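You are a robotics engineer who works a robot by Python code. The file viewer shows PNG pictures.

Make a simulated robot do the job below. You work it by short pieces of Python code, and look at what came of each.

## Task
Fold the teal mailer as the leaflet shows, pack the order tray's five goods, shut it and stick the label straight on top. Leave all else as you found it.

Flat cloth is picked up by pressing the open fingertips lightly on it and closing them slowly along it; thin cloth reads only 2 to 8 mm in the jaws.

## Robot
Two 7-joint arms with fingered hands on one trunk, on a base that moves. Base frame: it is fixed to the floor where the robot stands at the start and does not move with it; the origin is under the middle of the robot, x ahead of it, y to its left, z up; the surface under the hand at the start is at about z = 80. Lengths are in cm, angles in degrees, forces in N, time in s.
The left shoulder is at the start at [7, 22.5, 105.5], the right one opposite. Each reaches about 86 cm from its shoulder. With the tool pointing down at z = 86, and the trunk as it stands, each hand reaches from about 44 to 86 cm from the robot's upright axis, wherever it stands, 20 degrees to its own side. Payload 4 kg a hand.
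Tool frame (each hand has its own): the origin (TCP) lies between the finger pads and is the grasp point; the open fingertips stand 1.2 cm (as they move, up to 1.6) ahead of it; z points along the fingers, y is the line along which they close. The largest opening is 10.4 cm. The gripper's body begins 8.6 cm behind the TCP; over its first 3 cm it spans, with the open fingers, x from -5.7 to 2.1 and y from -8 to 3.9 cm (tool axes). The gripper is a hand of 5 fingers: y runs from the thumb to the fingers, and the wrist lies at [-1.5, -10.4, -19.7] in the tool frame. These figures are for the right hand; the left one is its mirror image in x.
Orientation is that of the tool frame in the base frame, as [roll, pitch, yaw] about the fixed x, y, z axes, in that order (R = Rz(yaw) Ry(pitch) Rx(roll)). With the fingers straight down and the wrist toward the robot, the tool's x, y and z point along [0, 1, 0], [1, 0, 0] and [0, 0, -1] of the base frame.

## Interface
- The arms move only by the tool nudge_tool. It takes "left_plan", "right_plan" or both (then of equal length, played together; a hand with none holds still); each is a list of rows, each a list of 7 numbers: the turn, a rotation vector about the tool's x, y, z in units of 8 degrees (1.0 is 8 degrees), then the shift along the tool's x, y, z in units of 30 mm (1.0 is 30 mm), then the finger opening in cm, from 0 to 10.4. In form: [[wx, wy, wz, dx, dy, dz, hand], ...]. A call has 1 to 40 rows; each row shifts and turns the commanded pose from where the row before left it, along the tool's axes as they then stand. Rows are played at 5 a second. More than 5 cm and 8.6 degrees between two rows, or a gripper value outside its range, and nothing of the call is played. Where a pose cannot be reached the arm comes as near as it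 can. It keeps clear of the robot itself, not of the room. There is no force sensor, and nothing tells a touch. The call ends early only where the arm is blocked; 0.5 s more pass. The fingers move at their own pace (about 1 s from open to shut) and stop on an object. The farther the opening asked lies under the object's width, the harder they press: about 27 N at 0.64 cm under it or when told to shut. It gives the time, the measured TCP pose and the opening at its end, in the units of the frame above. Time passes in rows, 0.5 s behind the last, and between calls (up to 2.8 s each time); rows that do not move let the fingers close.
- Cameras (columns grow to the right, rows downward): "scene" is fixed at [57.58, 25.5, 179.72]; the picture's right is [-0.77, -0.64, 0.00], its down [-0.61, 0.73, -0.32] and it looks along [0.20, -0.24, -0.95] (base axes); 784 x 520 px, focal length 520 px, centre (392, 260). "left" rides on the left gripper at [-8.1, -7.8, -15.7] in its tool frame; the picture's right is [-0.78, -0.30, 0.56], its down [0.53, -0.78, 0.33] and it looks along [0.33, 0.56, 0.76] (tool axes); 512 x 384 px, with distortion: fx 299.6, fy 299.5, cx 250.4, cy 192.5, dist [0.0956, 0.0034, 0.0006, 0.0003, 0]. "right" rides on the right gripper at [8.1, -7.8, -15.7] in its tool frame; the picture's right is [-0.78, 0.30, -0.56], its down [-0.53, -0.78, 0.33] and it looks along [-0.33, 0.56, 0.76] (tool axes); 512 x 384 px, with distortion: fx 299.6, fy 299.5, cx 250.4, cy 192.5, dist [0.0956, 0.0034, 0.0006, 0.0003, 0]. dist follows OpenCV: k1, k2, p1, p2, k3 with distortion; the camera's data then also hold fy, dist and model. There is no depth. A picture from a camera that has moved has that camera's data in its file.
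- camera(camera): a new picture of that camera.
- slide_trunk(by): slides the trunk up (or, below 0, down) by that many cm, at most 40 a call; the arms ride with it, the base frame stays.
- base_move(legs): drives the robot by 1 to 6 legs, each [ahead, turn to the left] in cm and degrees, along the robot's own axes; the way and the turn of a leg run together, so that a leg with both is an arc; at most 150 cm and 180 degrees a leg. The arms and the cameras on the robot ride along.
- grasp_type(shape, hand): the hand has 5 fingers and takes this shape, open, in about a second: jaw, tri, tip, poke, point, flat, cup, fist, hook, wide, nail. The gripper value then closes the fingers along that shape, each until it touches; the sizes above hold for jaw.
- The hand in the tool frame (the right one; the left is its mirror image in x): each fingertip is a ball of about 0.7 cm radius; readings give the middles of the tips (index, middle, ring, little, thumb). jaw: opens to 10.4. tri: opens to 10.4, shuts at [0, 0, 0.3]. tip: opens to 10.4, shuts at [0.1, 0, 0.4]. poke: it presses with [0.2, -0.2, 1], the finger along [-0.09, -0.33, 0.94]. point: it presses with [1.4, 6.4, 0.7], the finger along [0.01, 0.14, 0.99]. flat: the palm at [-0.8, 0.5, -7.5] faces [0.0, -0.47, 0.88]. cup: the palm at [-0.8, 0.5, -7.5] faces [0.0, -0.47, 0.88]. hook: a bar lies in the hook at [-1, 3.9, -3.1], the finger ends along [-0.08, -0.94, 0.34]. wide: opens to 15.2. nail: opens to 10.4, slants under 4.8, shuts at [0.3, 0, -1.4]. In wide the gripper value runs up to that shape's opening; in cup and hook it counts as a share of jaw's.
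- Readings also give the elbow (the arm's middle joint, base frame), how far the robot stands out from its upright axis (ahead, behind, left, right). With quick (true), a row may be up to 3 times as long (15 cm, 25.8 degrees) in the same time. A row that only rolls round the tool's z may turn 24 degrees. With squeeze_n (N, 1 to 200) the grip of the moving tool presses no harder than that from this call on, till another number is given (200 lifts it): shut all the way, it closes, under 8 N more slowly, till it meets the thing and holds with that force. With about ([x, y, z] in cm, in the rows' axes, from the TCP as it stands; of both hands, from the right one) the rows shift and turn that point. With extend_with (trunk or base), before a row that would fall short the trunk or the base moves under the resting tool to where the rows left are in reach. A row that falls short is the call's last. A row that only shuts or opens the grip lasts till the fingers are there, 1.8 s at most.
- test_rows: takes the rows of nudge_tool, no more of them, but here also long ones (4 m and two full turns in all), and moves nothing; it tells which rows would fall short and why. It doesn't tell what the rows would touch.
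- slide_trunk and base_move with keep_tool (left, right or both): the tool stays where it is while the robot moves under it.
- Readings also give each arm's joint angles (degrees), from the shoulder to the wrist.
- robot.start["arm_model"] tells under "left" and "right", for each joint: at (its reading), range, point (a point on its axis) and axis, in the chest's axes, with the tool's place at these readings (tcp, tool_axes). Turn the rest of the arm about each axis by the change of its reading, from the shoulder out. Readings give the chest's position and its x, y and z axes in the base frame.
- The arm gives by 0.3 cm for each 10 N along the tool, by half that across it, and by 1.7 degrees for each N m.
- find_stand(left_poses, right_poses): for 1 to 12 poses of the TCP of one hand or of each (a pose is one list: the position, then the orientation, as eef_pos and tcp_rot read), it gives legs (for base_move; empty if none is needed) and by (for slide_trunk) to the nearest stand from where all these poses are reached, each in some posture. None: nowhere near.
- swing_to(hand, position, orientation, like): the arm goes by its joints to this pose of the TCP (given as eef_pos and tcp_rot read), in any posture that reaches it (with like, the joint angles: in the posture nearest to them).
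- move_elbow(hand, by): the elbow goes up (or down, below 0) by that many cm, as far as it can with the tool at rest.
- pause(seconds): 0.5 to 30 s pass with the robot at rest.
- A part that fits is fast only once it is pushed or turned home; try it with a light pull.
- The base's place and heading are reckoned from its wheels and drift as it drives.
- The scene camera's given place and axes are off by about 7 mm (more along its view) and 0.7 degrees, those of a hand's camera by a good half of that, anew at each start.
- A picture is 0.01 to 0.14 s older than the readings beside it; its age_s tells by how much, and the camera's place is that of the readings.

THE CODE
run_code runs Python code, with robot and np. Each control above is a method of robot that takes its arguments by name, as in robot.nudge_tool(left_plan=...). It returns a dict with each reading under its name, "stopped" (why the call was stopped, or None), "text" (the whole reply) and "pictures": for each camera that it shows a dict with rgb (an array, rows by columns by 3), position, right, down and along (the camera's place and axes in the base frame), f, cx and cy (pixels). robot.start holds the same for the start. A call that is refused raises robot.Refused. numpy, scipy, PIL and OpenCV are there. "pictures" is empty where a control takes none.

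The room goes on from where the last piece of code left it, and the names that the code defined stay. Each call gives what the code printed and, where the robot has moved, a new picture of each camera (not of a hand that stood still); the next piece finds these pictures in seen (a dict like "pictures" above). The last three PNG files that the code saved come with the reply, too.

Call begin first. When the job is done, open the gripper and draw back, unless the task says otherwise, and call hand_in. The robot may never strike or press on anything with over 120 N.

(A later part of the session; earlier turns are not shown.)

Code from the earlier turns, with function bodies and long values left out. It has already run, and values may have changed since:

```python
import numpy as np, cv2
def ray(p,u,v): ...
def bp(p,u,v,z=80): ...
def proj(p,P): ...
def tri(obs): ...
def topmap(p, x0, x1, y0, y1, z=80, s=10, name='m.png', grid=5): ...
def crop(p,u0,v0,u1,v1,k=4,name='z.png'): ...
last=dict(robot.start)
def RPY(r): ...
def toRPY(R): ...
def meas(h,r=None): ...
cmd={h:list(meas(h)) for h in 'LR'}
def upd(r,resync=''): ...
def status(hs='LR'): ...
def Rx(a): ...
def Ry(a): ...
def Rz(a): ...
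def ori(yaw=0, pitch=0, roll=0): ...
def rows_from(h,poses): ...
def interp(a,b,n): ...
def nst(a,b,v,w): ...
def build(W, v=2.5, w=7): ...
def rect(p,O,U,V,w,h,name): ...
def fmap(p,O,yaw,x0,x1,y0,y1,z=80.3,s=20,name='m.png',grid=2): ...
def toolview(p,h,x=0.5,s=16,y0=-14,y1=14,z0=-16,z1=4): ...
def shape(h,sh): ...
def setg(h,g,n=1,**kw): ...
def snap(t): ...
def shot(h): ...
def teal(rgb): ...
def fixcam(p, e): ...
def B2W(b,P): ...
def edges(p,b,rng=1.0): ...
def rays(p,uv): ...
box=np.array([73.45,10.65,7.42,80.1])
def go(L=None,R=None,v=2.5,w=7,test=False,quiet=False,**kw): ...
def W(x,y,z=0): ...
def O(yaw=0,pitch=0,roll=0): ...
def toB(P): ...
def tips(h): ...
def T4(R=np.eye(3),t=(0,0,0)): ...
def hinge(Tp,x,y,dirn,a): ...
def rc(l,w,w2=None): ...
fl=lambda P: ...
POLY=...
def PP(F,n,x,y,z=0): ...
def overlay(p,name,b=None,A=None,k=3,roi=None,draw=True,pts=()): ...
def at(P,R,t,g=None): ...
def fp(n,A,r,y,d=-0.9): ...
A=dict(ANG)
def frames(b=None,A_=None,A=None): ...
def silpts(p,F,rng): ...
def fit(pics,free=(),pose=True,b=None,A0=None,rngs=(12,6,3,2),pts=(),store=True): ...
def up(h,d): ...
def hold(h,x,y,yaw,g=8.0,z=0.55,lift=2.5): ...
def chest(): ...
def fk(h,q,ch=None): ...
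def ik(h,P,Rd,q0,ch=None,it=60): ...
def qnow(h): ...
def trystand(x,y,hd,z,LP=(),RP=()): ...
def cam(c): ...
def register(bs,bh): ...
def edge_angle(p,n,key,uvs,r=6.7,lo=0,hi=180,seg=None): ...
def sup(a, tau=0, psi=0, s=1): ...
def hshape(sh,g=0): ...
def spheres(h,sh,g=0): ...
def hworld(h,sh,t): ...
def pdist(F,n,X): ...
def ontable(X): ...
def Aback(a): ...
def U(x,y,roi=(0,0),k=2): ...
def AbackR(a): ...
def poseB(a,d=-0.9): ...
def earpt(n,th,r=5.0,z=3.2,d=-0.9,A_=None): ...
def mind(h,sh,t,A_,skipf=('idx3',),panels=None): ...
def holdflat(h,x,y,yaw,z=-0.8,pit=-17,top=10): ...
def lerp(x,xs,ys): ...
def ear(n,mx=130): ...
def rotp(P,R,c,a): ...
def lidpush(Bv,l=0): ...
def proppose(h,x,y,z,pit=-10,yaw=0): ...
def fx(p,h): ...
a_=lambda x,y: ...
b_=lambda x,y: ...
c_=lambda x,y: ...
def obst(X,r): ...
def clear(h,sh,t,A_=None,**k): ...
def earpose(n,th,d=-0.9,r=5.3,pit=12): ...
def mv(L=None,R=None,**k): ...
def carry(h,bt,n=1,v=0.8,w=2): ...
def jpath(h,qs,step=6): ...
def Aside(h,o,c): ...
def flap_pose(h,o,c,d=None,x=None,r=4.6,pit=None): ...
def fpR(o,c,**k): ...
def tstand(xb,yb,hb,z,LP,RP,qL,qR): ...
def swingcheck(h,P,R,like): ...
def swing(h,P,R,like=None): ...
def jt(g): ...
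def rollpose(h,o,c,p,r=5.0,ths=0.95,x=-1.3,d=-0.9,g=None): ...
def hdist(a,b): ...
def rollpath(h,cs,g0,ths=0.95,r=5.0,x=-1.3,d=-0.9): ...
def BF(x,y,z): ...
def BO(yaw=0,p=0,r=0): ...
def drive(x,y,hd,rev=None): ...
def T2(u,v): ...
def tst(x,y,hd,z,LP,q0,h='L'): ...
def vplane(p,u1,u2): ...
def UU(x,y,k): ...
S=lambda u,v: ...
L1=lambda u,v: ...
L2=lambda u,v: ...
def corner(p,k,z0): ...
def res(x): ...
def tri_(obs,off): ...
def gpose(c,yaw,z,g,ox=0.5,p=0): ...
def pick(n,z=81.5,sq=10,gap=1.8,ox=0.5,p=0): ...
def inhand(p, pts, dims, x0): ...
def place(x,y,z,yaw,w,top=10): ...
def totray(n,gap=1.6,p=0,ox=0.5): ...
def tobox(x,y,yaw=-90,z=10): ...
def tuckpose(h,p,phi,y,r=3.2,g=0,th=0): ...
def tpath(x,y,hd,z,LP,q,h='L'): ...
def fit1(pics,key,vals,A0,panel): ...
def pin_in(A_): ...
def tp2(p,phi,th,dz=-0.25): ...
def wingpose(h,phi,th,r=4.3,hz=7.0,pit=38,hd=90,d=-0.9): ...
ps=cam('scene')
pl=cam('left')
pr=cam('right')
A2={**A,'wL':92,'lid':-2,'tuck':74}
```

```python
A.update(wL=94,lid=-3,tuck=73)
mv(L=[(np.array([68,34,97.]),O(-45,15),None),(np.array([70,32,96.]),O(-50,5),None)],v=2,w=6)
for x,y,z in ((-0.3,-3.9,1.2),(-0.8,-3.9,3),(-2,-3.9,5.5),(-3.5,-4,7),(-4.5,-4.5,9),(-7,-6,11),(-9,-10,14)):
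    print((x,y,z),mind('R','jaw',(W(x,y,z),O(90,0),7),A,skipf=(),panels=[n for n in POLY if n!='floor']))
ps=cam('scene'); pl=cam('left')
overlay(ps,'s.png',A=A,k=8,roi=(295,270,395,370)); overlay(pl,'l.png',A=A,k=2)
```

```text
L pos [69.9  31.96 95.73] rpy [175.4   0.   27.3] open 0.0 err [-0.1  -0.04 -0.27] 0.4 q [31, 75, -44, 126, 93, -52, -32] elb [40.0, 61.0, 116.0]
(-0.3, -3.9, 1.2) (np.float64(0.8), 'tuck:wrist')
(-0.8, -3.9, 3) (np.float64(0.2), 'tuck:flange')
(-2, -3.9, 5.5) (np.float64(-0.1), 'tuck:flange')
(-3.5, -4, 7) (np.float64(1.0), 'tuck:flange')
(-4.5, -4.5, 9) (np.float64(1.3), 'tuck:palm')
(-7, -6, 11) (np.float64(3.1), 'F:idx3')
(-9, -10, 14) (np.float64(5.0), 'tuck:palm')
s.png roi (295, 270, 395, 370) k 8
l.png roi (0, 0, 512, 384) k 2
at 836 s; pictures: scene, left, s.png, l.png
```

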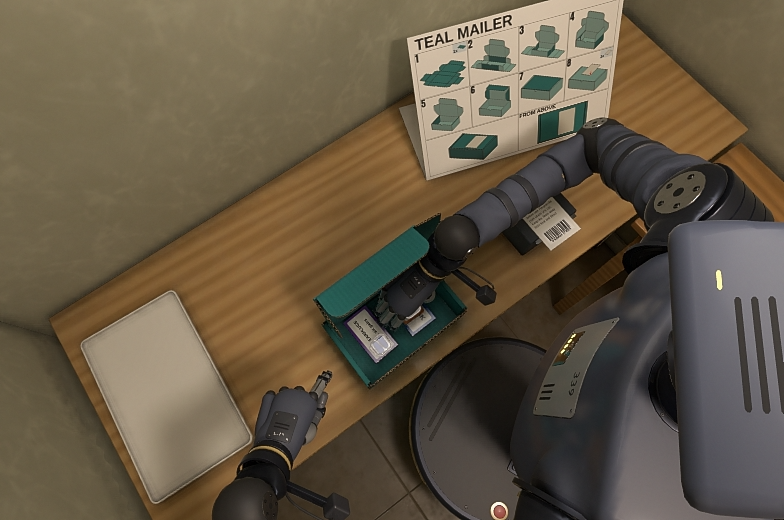

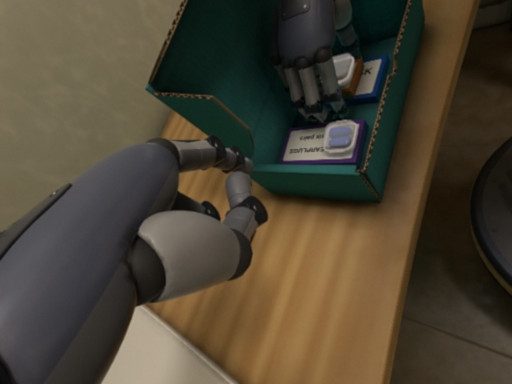

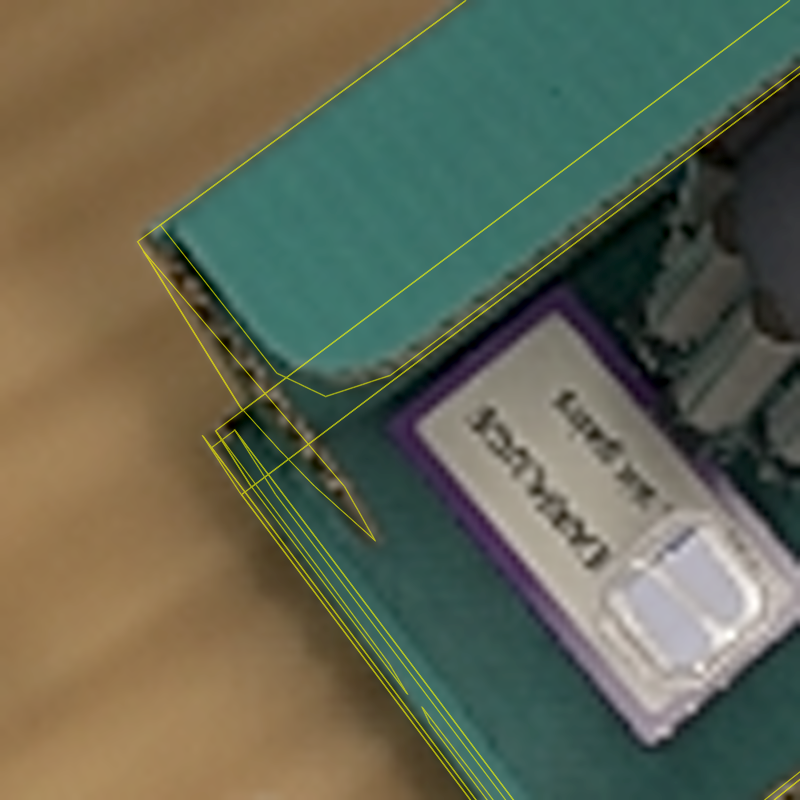

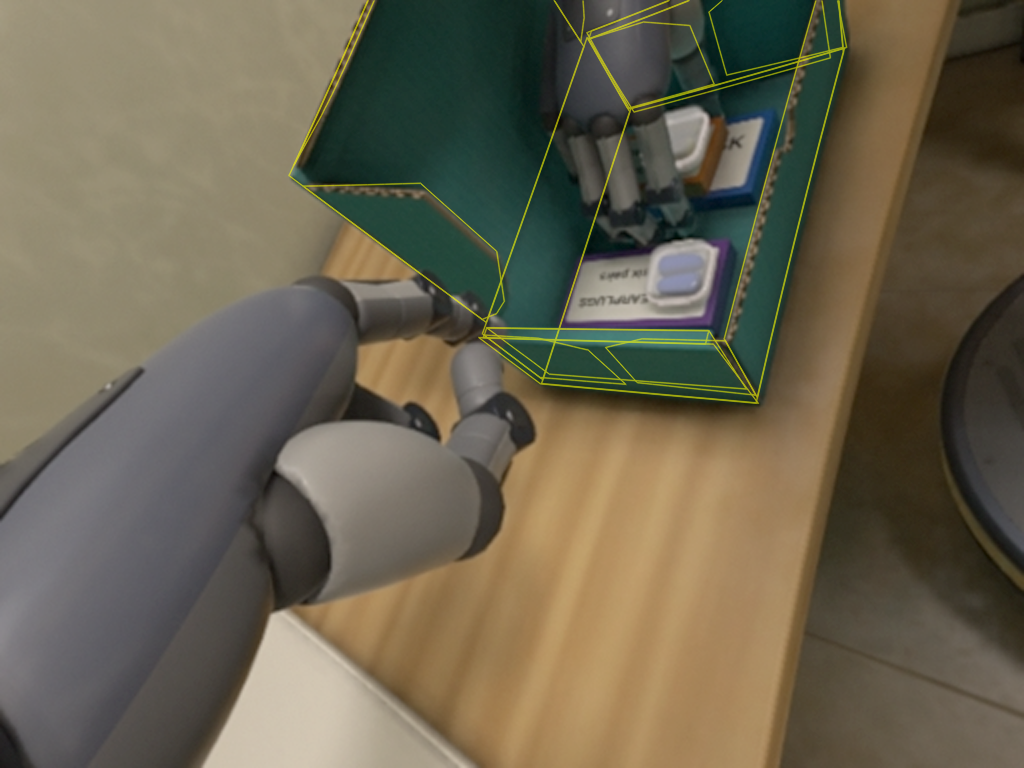

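```python
y0=toB(cmd['R'][0])[1]
mv(R=[(W(-0.4,y0,1.7),None,7.0),(W(-2.8,y0,2.8),),(W(-3.6,y0,7),)],v=0.9)
mv(R=[(W(-4.5,-4.5,9),),(W(-7,-6,11),),(W(-8,-14,17),O(90,10)),(W(-5,-24,19),O(90,25))],v=2)
r=upd(robot.base_move(legs=[[-12,-10]]),'LR'); print(last['robot x, y, heading']); status()
shape('R','point'); shape('L','tip'); setg('L',0)
print(last['left_fingertips'])
```

```text
R pos [66.5   7.1  87.01] rpy [180.    0.  167.4] open 7.12 err [ 0.08  0.07 -0.24] 0.1 q [28, 40, -63, 132, 41, -67, 5] elb [60.0, -34.0, 101.0]
right hand would fall short: row 5, 6, 7, 8, 9, 10, 11, 12, 13, 14, 15, 16 (row 5: joint 4 at its end (1 is at the shoulder); short by 0.9 cm and 1.0 degrees; the last pose is in reach with the trunk moved by 5.0 cm; with extend_with the robot looks for a place from which the rows are in reach)
right fingertips at the last pose, as now bent (base frame): [[61.0, -7.9, 100.6], [62.7, -8.3, 100.5], [64.3, -8.8, 100.9], [65.5, -9.6, 102.0], [59.9, -15.6, 97.0]]

Traceback (most recent call last):
  File "code181", line 3, in <module>
    mv(R=[(W(-4.5,-4.5,9),),(W(-7,-6,11),),(W(-8,-14,17),O(90,10)),(W(-5,-24,19),O(90,25))],v=2)
    ~~^^^^^^^^^^^^^^^^^^^^^^^^^^^^^^^^^^^^^^^^^^^^^^^^^^^^^^^^^^^^^^^^^^^^^^^^^^^^^^^^^^^^^^^^^^
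  File "code72", line 6, in mv
    if not ok: print(f.getvalue()); raise RuntimeError('not in reach')
                                    ^^^^^^^^^^^^^^^^^^^^^^^^^^^^^^^^^^
RuntimeError: not in reach
at 839 s; pictures: scene, right
```

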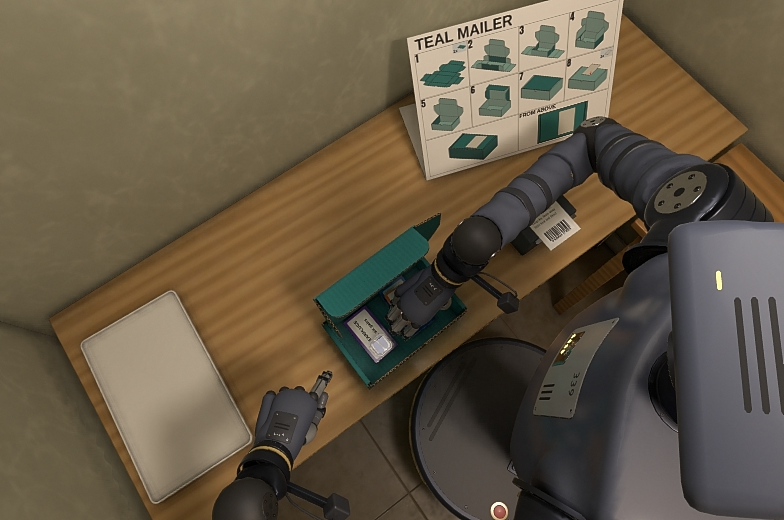

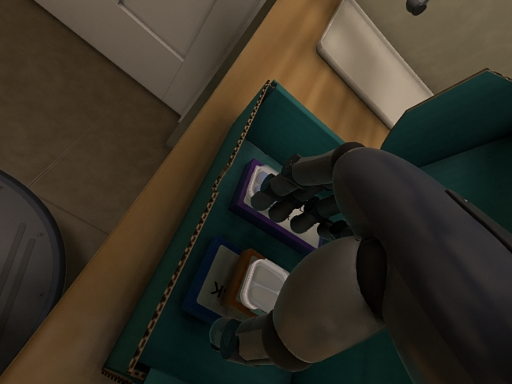

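```python
mv(R=[(W(-4.3,-4.3,9),),(W(-5,-4.3,10),)],v=1.5)
r=upd(robot.base_move(legs=[[-4,0]]),'LR')
r=upd(robot.slide_trunk(by=4),'LR')
r=upd(robot.base_move(legs=[[-8,-10]]),'LR'); print(last['robot x, y, heading'],last['chest position']); status()
shape('R','point'); shape('L','tip'); setg('L',0)
print(last['left_fingertips'])
```

```text
R pos [65.06  7.45 90.16] rpy [180.    0.  167.4] open 7.12 err [ 0.04  0.26 -0.09] 0.1 q [30, 39, -62, 137, 42, -73, 10] elb [61.0, -33.0, 101.0]
[22.63, 4.6, -2.1] [22.81, 4.8, 127.54]
L pos [62.48 24.56 99.67] rpy [175.2   0.2  17.3] open 0.0 err [0. 0. 0.] 0.0 q [32, 75, -44, 127, 94, -52, -32] elb [38.0, 58.0, 120.0]
R pos [53.03  1.26 94.19] rpy [180.   -0.2 157.5] open 7.12 err [0. 0. 0.] 0.0 q [30, 39, -62, 137, 42, -73, 10] elb [42.0, -38.0, 105.0]
[[-0.31, -0.05, 0.3], [0.85, -0.42, -5.29], [2.4, -0.61, -6.16], [3.57, -0.73, -6.75], [0.45, -0.36, 0.08]]
at 851 s; pictures: scene, right, left
```

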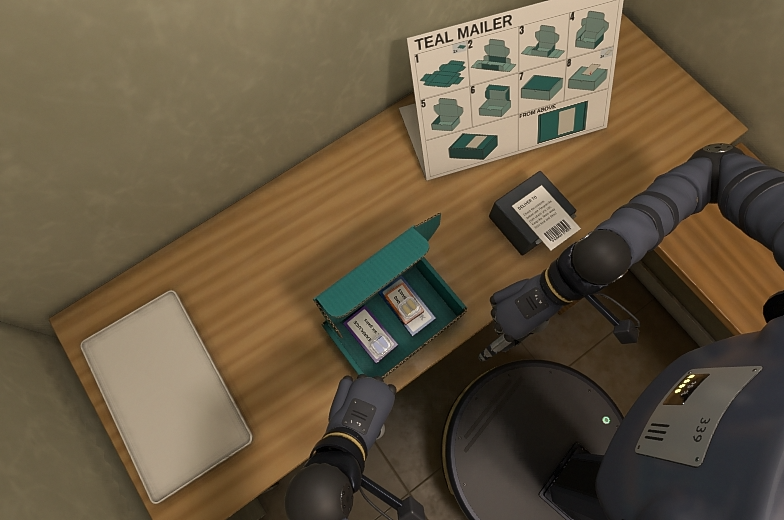

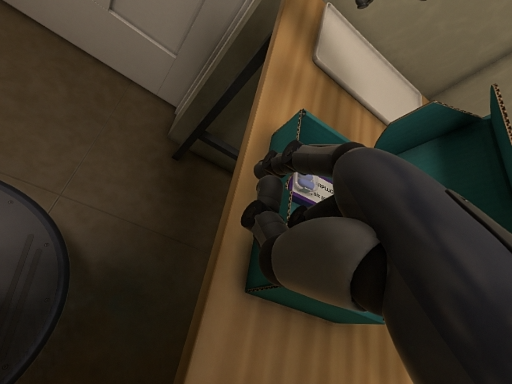

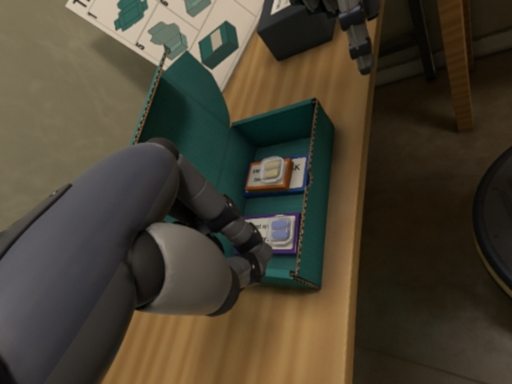

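```python
setg('L',1.0)
for x,z in ((-6,11),(-3,8),(-1,5),(0,1.2)): print(mind('L','jaw',(W(x,0.2,z),O(0,0),1),A,skipf=(),panels=[n for n in POLY if n!='floor']))
tw=wingpose('R',-16,-3,pit=34,r=4.6,hd=88)
mv(L=[(W(-8,6,14),O(-25,0),1.0),(W(-4.5,0.2,10),O(0,0),1.0)],R=[(W(-8,-22,15),O(88,20),None),(tw[0]+Rz(box[2])@[-4,-7,4],tw[1],None)],v=2.2,w=6)
ps=cam('scene'); pl=cam('left'); pr=cam('right')
bs,_=fit([ps],store=False); bh,_=fit([pl,pr],store=False); overlay(pl,'l.png',A=A,k=2); overlay(pr,'r.png',A=A,k=2)
fmap(pl,np.r_[box[:2],0],box[2],-9,9,-13,13,z=81.55,s=40,name='m.png',grid=1)
```

```text
(np.float64(3.2), 'F:th2')
(np.float64(2.5), 'F:th2')
(np.float64(3.3), 'F:th1')
(np.float64(2.3), 'B:mid1')
L pos [66.34 11.16 90.57] rpy [180.   -0.2  77.2] open 0.98 err [-0.18 -0.31  0.32] 0.2 q [26, 32, -55, 125, 11, -87, 52] elb [44.0, 42.0, 102.0]
R pos [ 71.58 -17.19  94.43] rpy [145.9   0.1 165.3] open 0.01 err [ 0.16 -0.08  0.08] 0.2 q [26, 54, -39, 88, 130, -57, -86] elb [38.0, -44.0, 110.0]
box [ 70.89  10.12 -13.22  80.25] {} rms 0.53 {'floor': 20, 'F': 21, 'lid': 18, 'tuck': 16, 'eFR': 5, 'wL': 2, 'wR': 9, 'oL': 17, 'rL': 1, 'oR': 4}
box [ 70.44   9.89 -12.78  80.25] {} rms 0.56 {'floor': 29, 'F': 39, 'tuck': 9, 'eFL': 2, 'wL': 2, 'wR': 15, 'oL': 8, 'rL': 6, 'oR': 30, 'rR': 11, 'lid': 2, 'eFR': 5, 'iL': 1}
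l.png roi (0, 0, 512, 384) k 2
r.png roi (0, 0, 512, 384) k 2
at 857 s; pictures: scene, right, left, l.png, r.png, m.png
```

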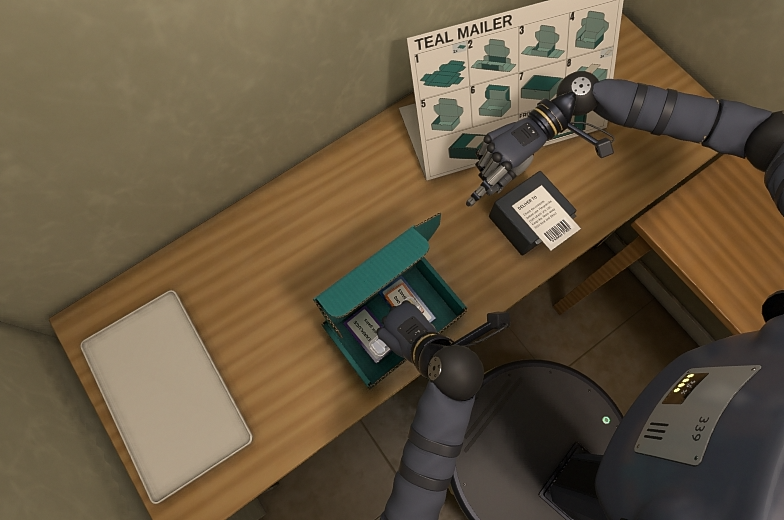

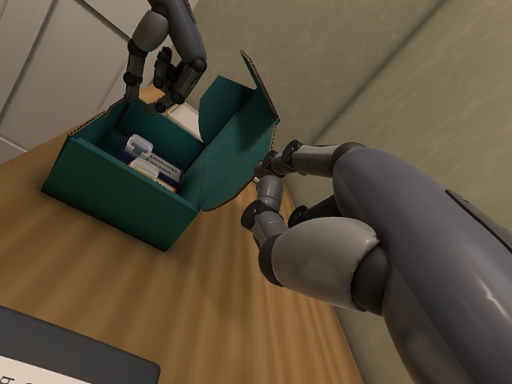

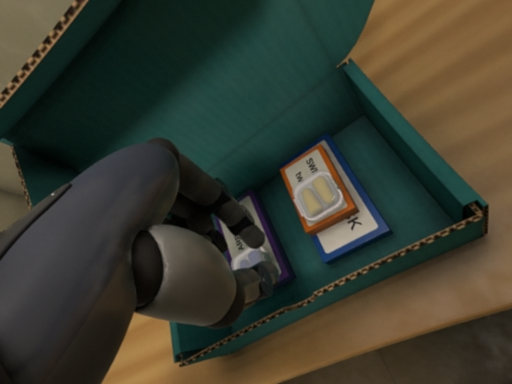

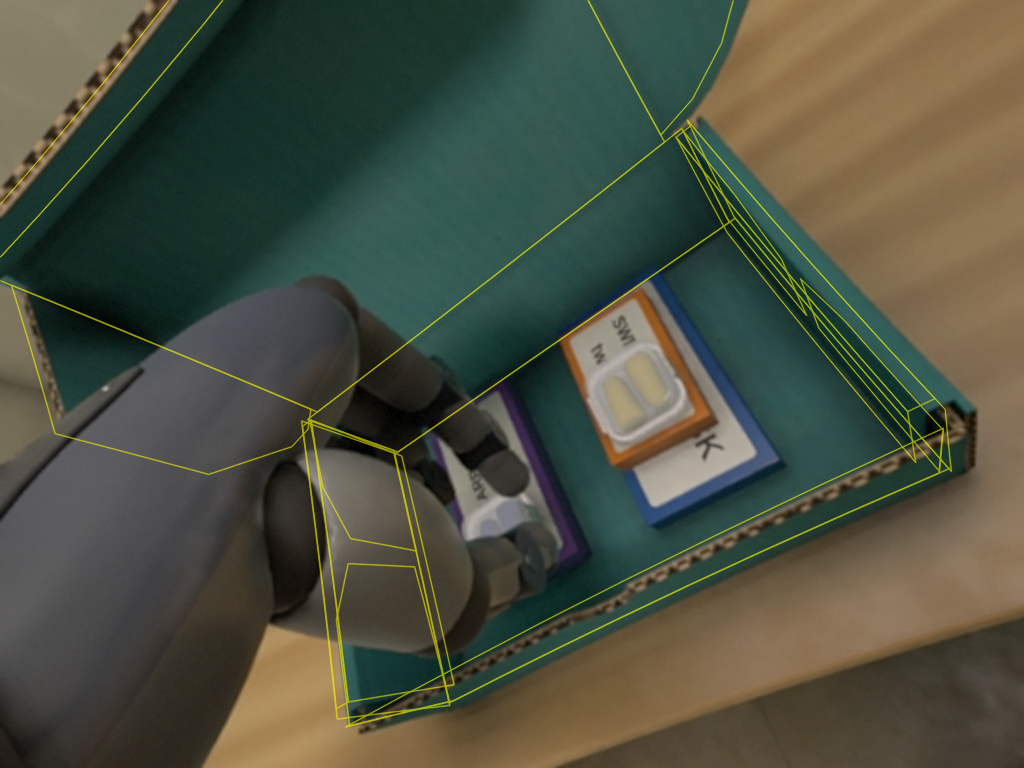

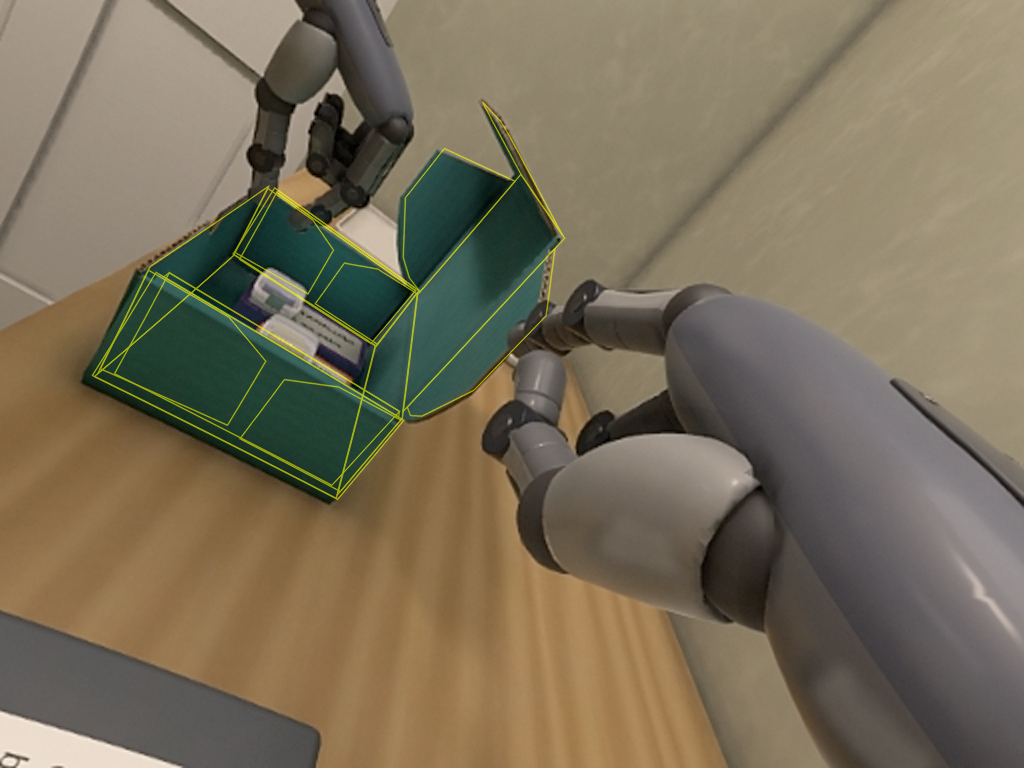

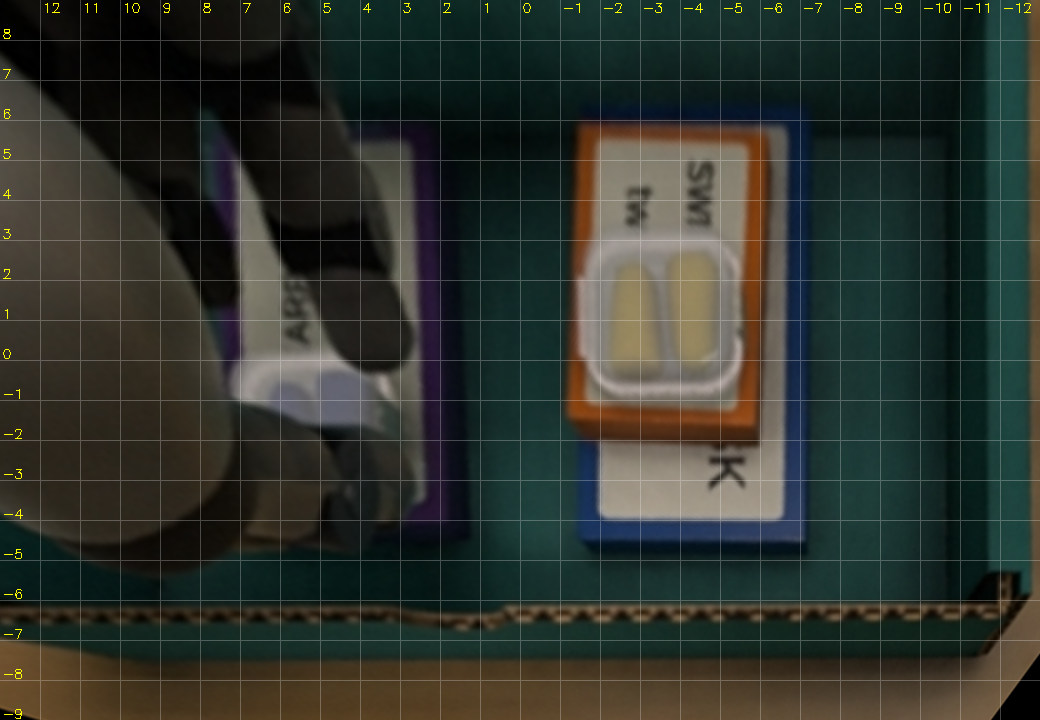

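```python
Ph=W(0,0.3,0); register(bs,np.array([70.6,9.9,-12.9,80.25]))
mv(L=[(Ph+Rz(box[2])@[-1.5,0,6],O(0,0),1.0),(Ph+[0,0,2.8],)],v=1.5,quiet=True)
mv(L=[(Ph+[0,0,0.55],)],v=0.7)
tw=wingpose('R',-16,-3,pit=34,r=4.6,hd=88)
clear('R','point',tw,A)
mv(R=[(tw[0]+Rz(box[2])@[0,-5,2],tw[1],None),tw],v=2)
ps=cam('scene'); overlay(ps,'s0.png',A=A,k=4)
mv(R=[wingpose('R',phi,th,pit=34,r=4.4,hd=88) for phi,th in ((-8,-3),(4,0),(15,4),(28,6),(40,6),(50,6),(60,5))],v=1.0)
ps=cam('scene'); pl=cam('left'); pr=cam('right')
A2={**A,'wR':60,'lid':5}
overlay(ps,'s.png',A=A2,k=4); overlay(pr,'r.png',A=A2,k=2)
```

```text
scene shift [-0.29 -0.22  0.32  0.  ]
L pos [70.73 10.3  81.54] rpy [179.8  -0.2  77.1] open 1.0 err [-0.19 -0.26  0.74] 0.3 q [24, 28, -58, 105, 7, -69, 51] elb [44.0, 41.0, 100.0]
 R 
R pos [ 76.35 -11.71  90.27] rpy [146.1   0.1 165.3] open 0.01 err [-0.27 -0.16 -0.08] 0.2 q [33, 41, -44, 76, 124, -56, -88] elb [43.0, -39.0, 106.0]
s0.png roi (277, 177, 499, 422) k 4
R pos [70.52 -9.29 90.26] rpy [146.1   0.1 164.9] open 9.6 err [-0.08 -0.35  0.08] 0.2 q [24, 46, -44, 91, 122, -47, -83] elb [39.0, -41.0, 106.0]
s.png roi (284, 198, 499, 422) k 4
r.png roi (0, 0, 512, 384) k 2
at 864 s; pictures: scene, right, left, s0.png, s.png, r.png
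```

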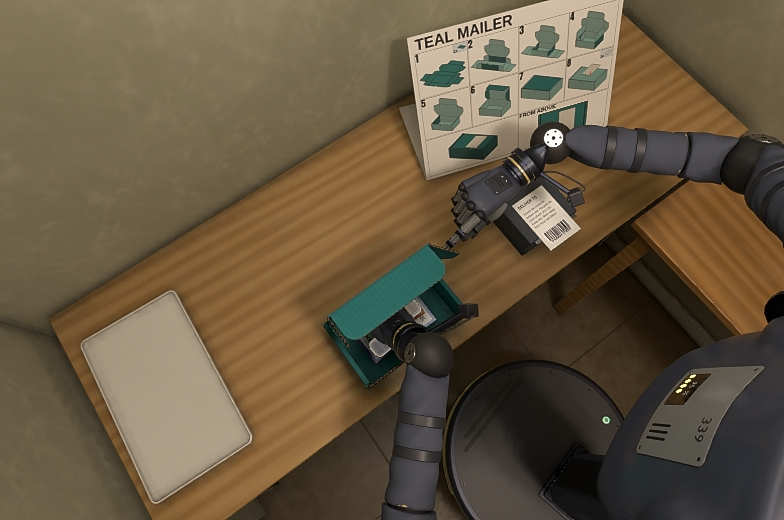

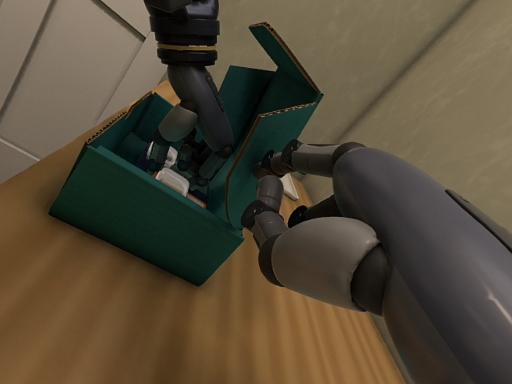

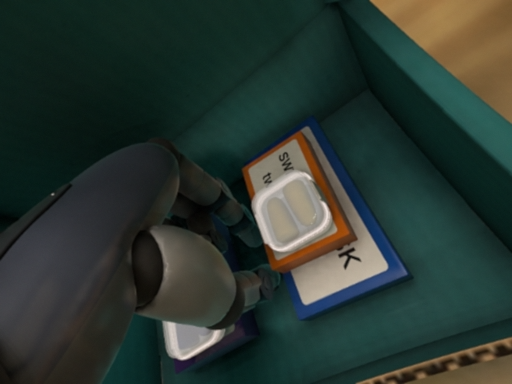

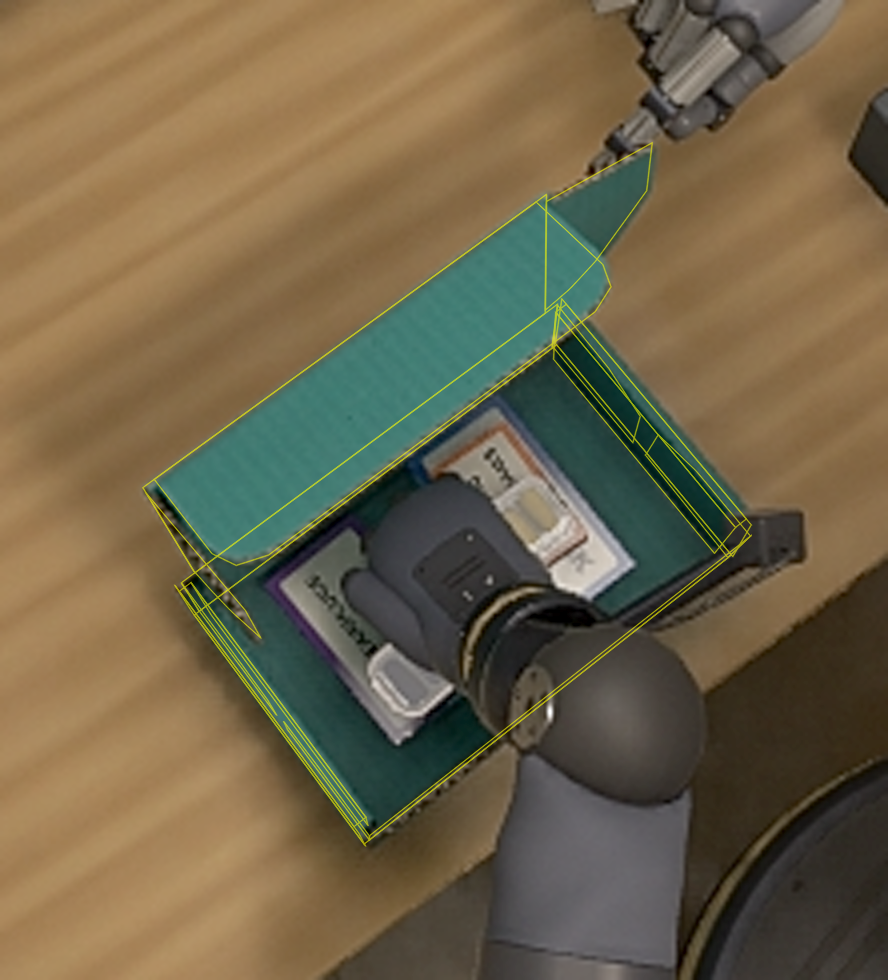

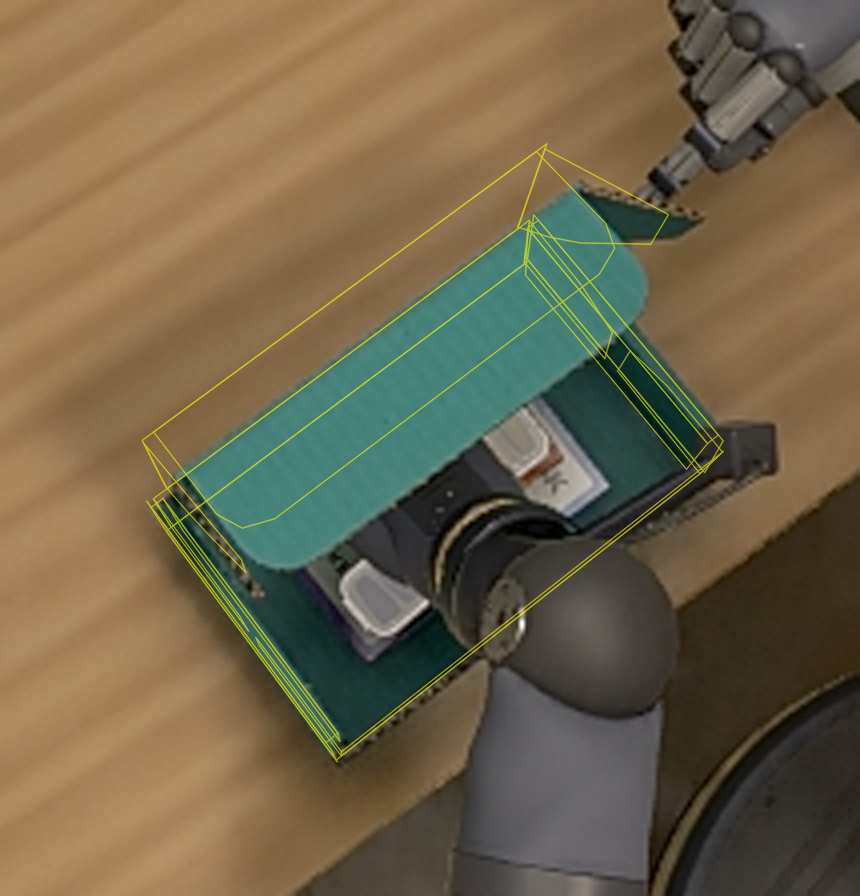

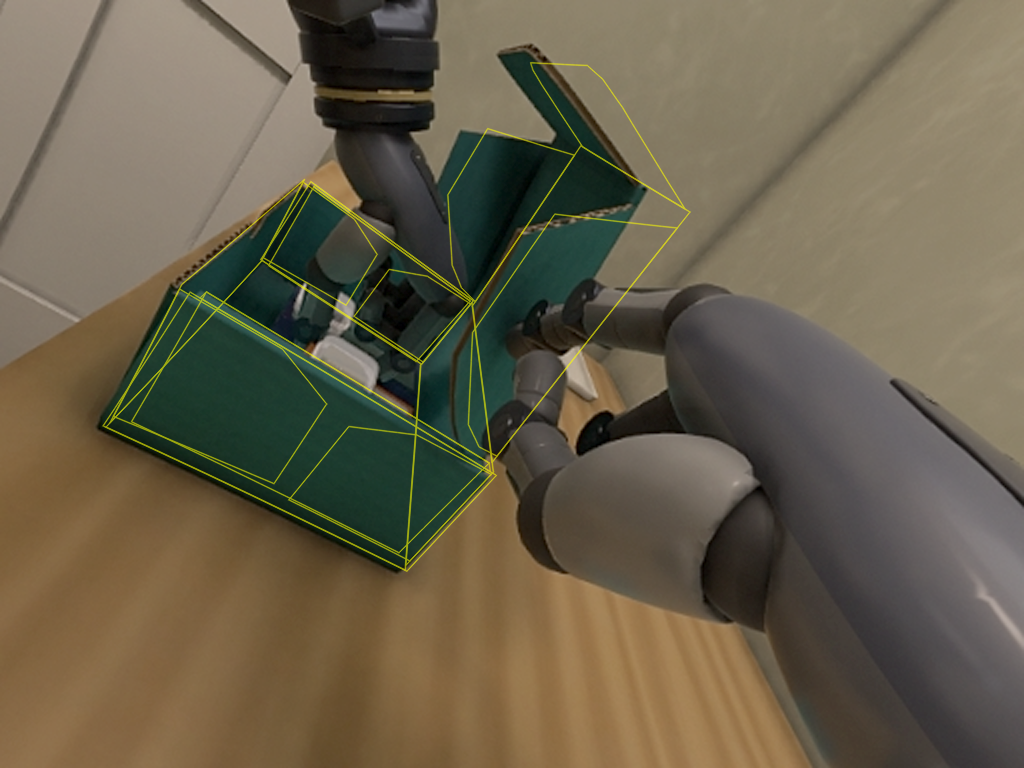

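```python
mv(R=[wingpose('R',phi,th,pit=34,r=4.4,hd=88) for phi,th in ((68,7),(78,6),(90,3),(102,0))],v=1.0)
ps=cam('scene'); pl=cam('left'); pr=cam('right')
A2={**A,'wR':100,'lid':4}
overlay(ps,'s.png',A=A2,k=4); overlay(pr,'r.png',A=A2,k=2)
```

```text
R pos [70.73 -5.95 90.64] rpy [146.    0.2 165.2] open 0.02 err [-0.02 -0.07  0.13] 0.2 q [27, 44, -47, 93, 119, -44, -80] elb [41.0, -40.0, 106.0]
s.png roi (283, 197, 499, 422) k 4
r.png roi (0, 0, 512, 384) k 2
at 866 s; pictures: scene, right, s.png, r.png
```

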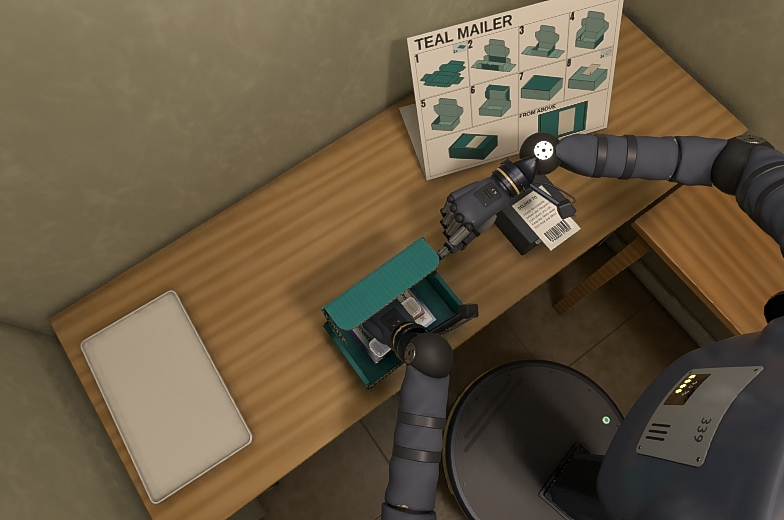

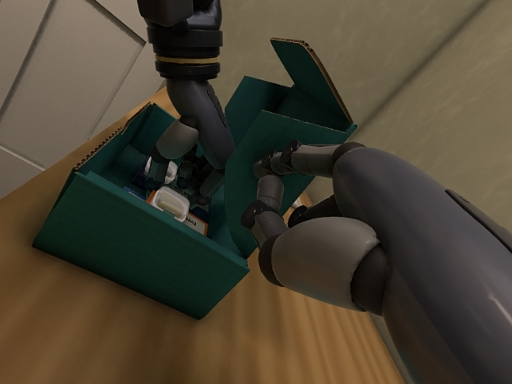

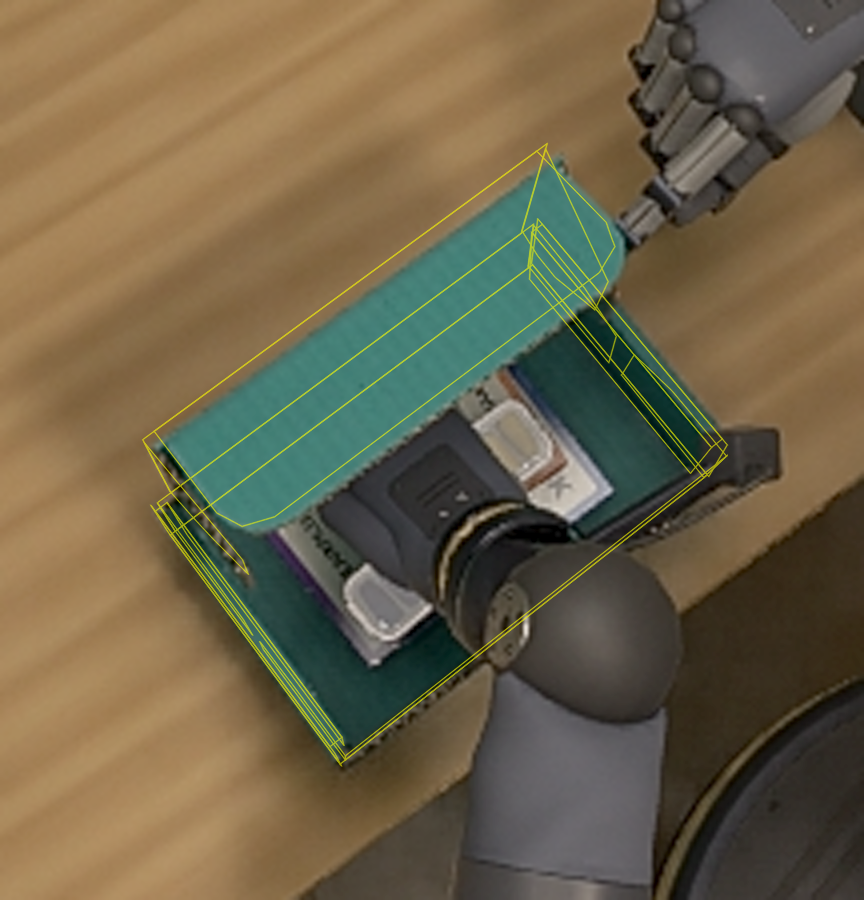

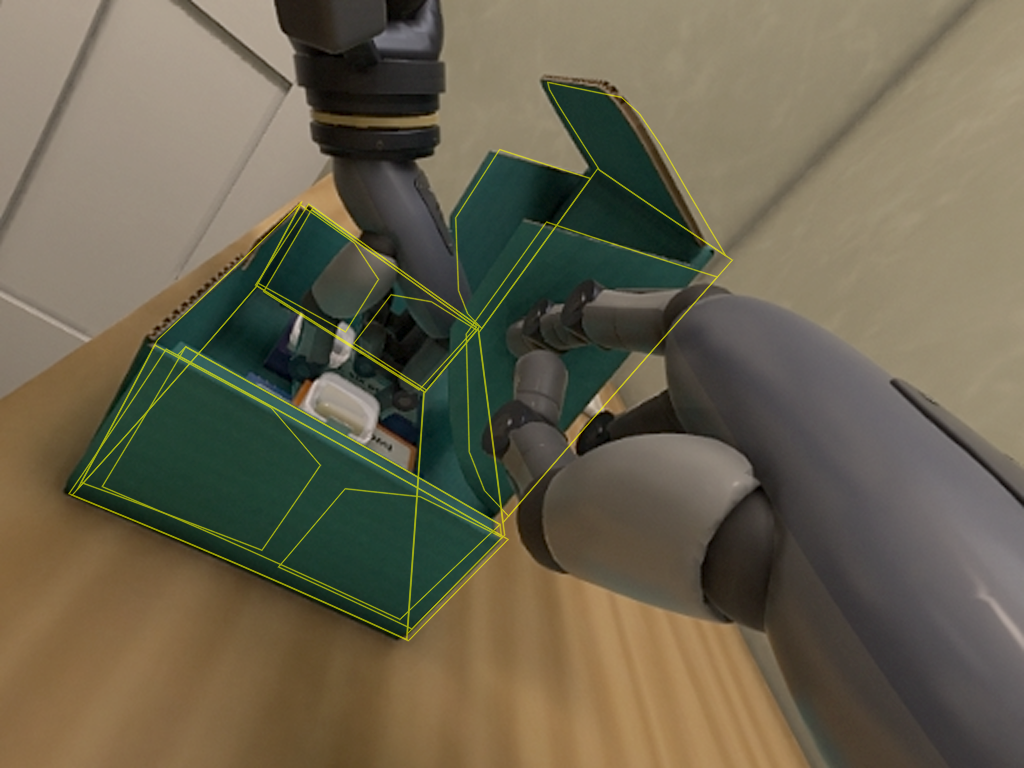

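```python
mv(R=[wingpose('R',phi,th,pit=34,r=4.3,hd=88) for phi,th in ((112,-2),(121,-4),(130,-5))],v=1.0)
pr=cam('right'); overlay(pr,'r0.png',A={**A,'wR':132,'lid':0},k=2)
mv(R=[wingpose('R',phi,th,pit=34,r=4.3,hd=88) for phi,th in ((118,-3),(104,-1),(90,0),(74,0))],v=1.0)
ps=cam('scene'); pl=cam('left'); pr=cam('right')
A2={**A,'wR':93,'lid':2}
overlay(ps,'s.png',A=A2,k=8,roi=(385,220,475,310)); overlay(pr,'r.png',A=A2,k=2)
```

```text
R pos [72.36 -4.16 90.84] rpy [145.7   0.3 165.4] open 9.58 err [-0.06  0.01  0.03] 0.5 q [30, 41, -48, 90, 117, -44, -78] elb [42.0, -39.0, 105.0]
r0.png roi (0, 0, 512, 384) k 2
R pos [71.12 -8.16 90.62] rpy [146.    0.3 165.2] open 9.58 err [ 0.24 -0.11  0.12] 0.3 q [26, 46, -46, 91, 122, -46, -82] elb [40.0, -41.0, 106.0]
s.png roi (385, 220, 475, 310) k 8
r.png roi (0, 0, 512, 384) k 2
at 870 s; pictures: scene, right, left, r0.png, s.png, r.png
```

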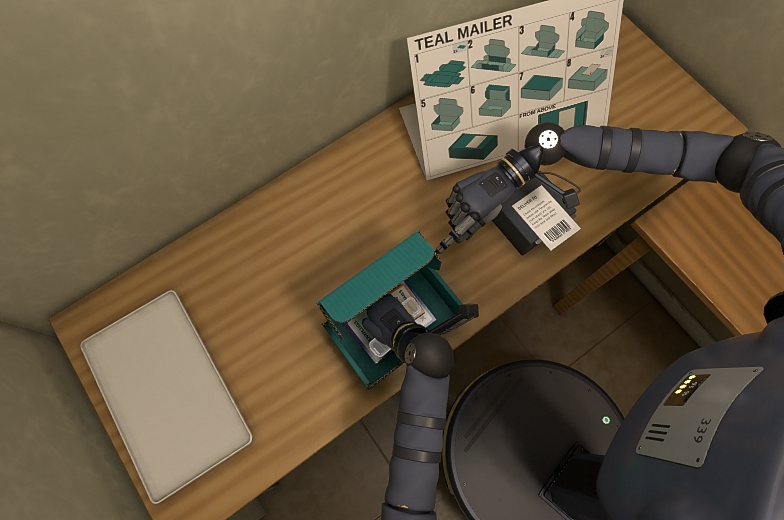

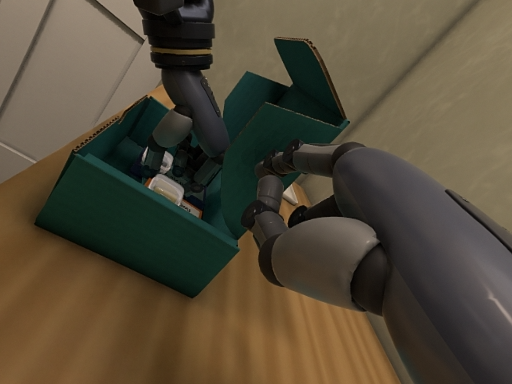

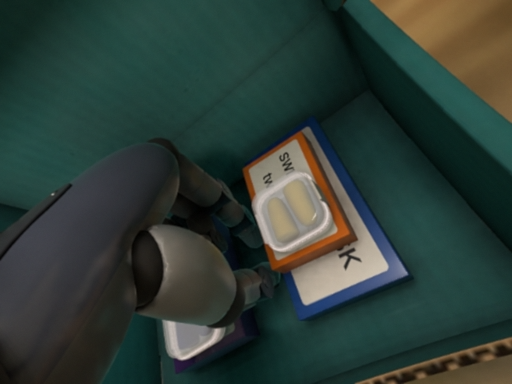

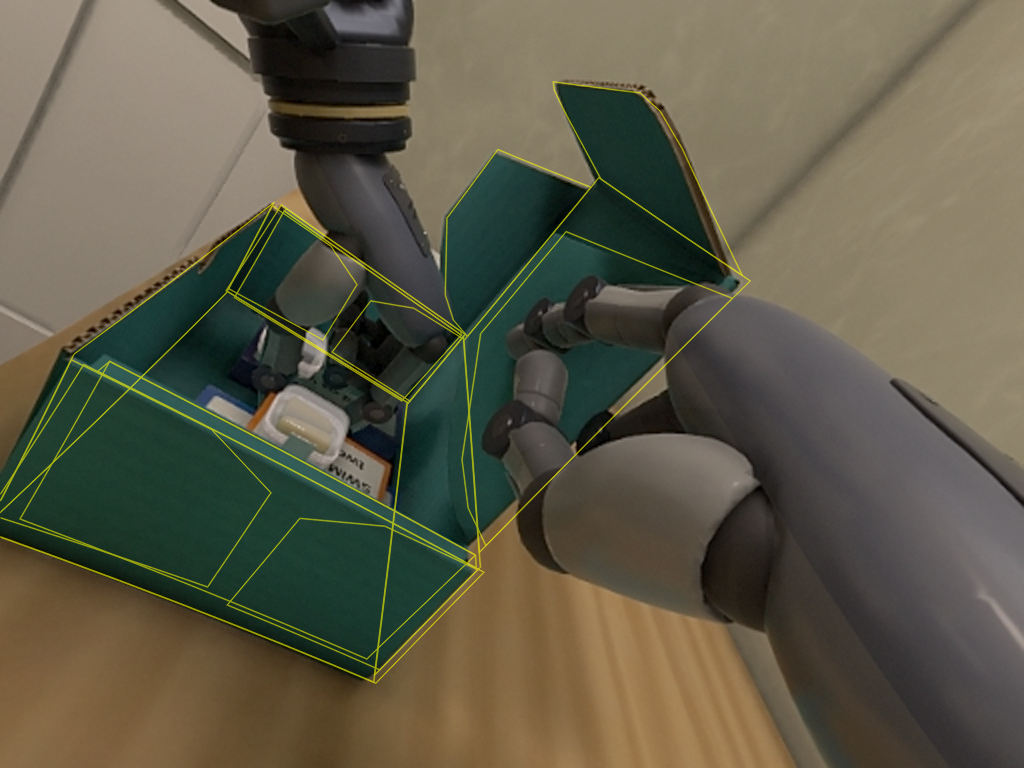

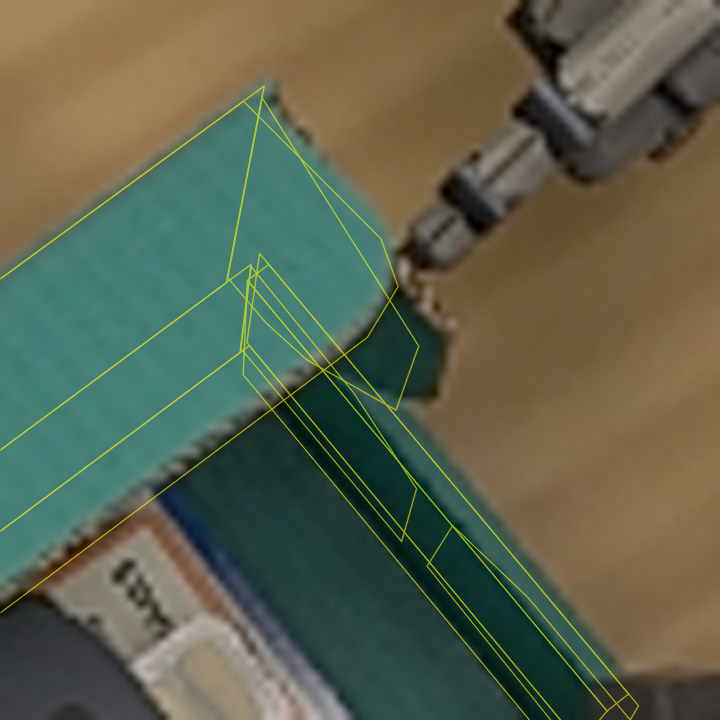

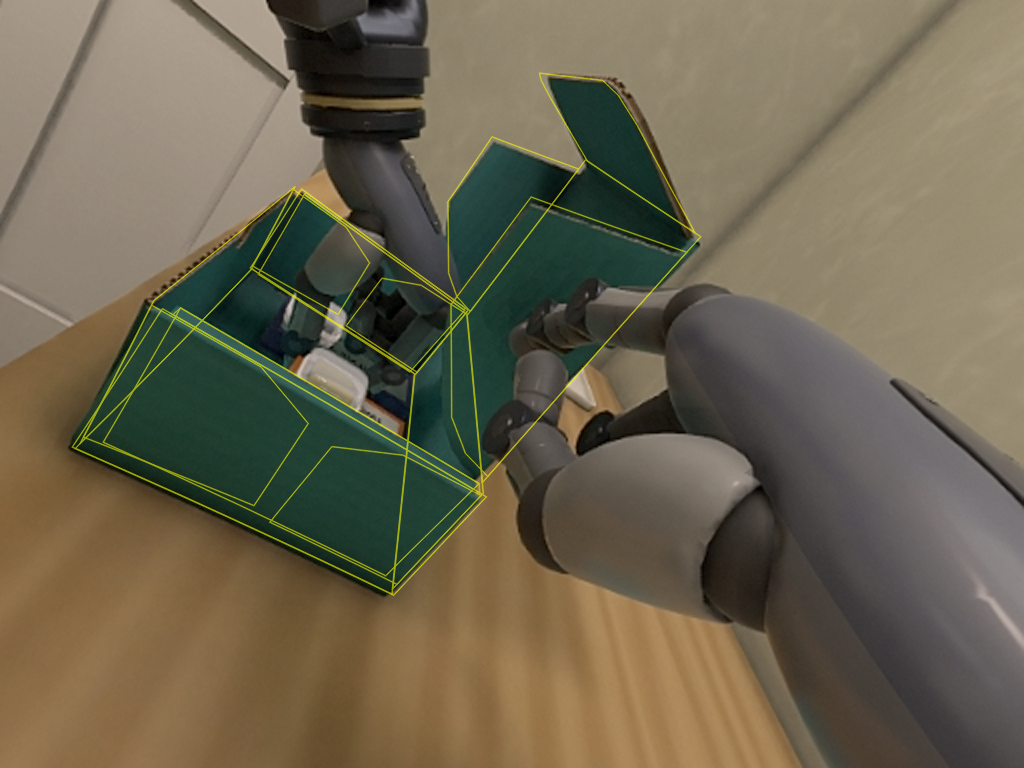

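```python
mv(R=[wingpose('R',phi,th,pit=34,r=4.3,hd=88) for phi,th in ((88,1),(102,0),(115,-2),(127,-4),(138,-5))],v=1.0)
pr=cam('right'); overlay(pr,'r0.png',A={**A,'wR':135,'lid':-3},k=2)
mv(R=[wingpose('R',phi,th,pit=34,r=4.3,hd=88) for phi,th in ((122,-3),(106,-1),(90,0),(74,0))],v=1.0)
ps=cam('scene'); pl=cam('left'); pr=cam('right')
A2={**A,'wR':93,'lid':0}
overlay(ps,'s.png',A=A2,k=8,roi=(385,220,475,310)); overlay(pr,'r.png',A=A2,k=2)
```

```text
R pos [72.71 -4.13 90.86] rpy [145.8   0.3 165.4] open 9.58 err [-0.14 -0.39  0.08] 0.5 q [30, 40, -48, 89, 117, -44, -78] elb [43.0, -38.0, 106.0]
r0.png roi (0, 0, 512, 384) k 2
R pos [70.78 -8.22 90.51] rpy [146.    0.3 165.3] open 0.0 err [-0.1  -0.17  0.01] 0.4 q [26, 46, -45, 91, 122, -46, -83] elb [40.0, -41.0, 106.0]
s.png roi (385, 220, 475, 310) k 8
r.png roi (0, 0, 512, 384) k 2
at 874 s; pictures: scene, right, r0.png, s.png, r.png
```

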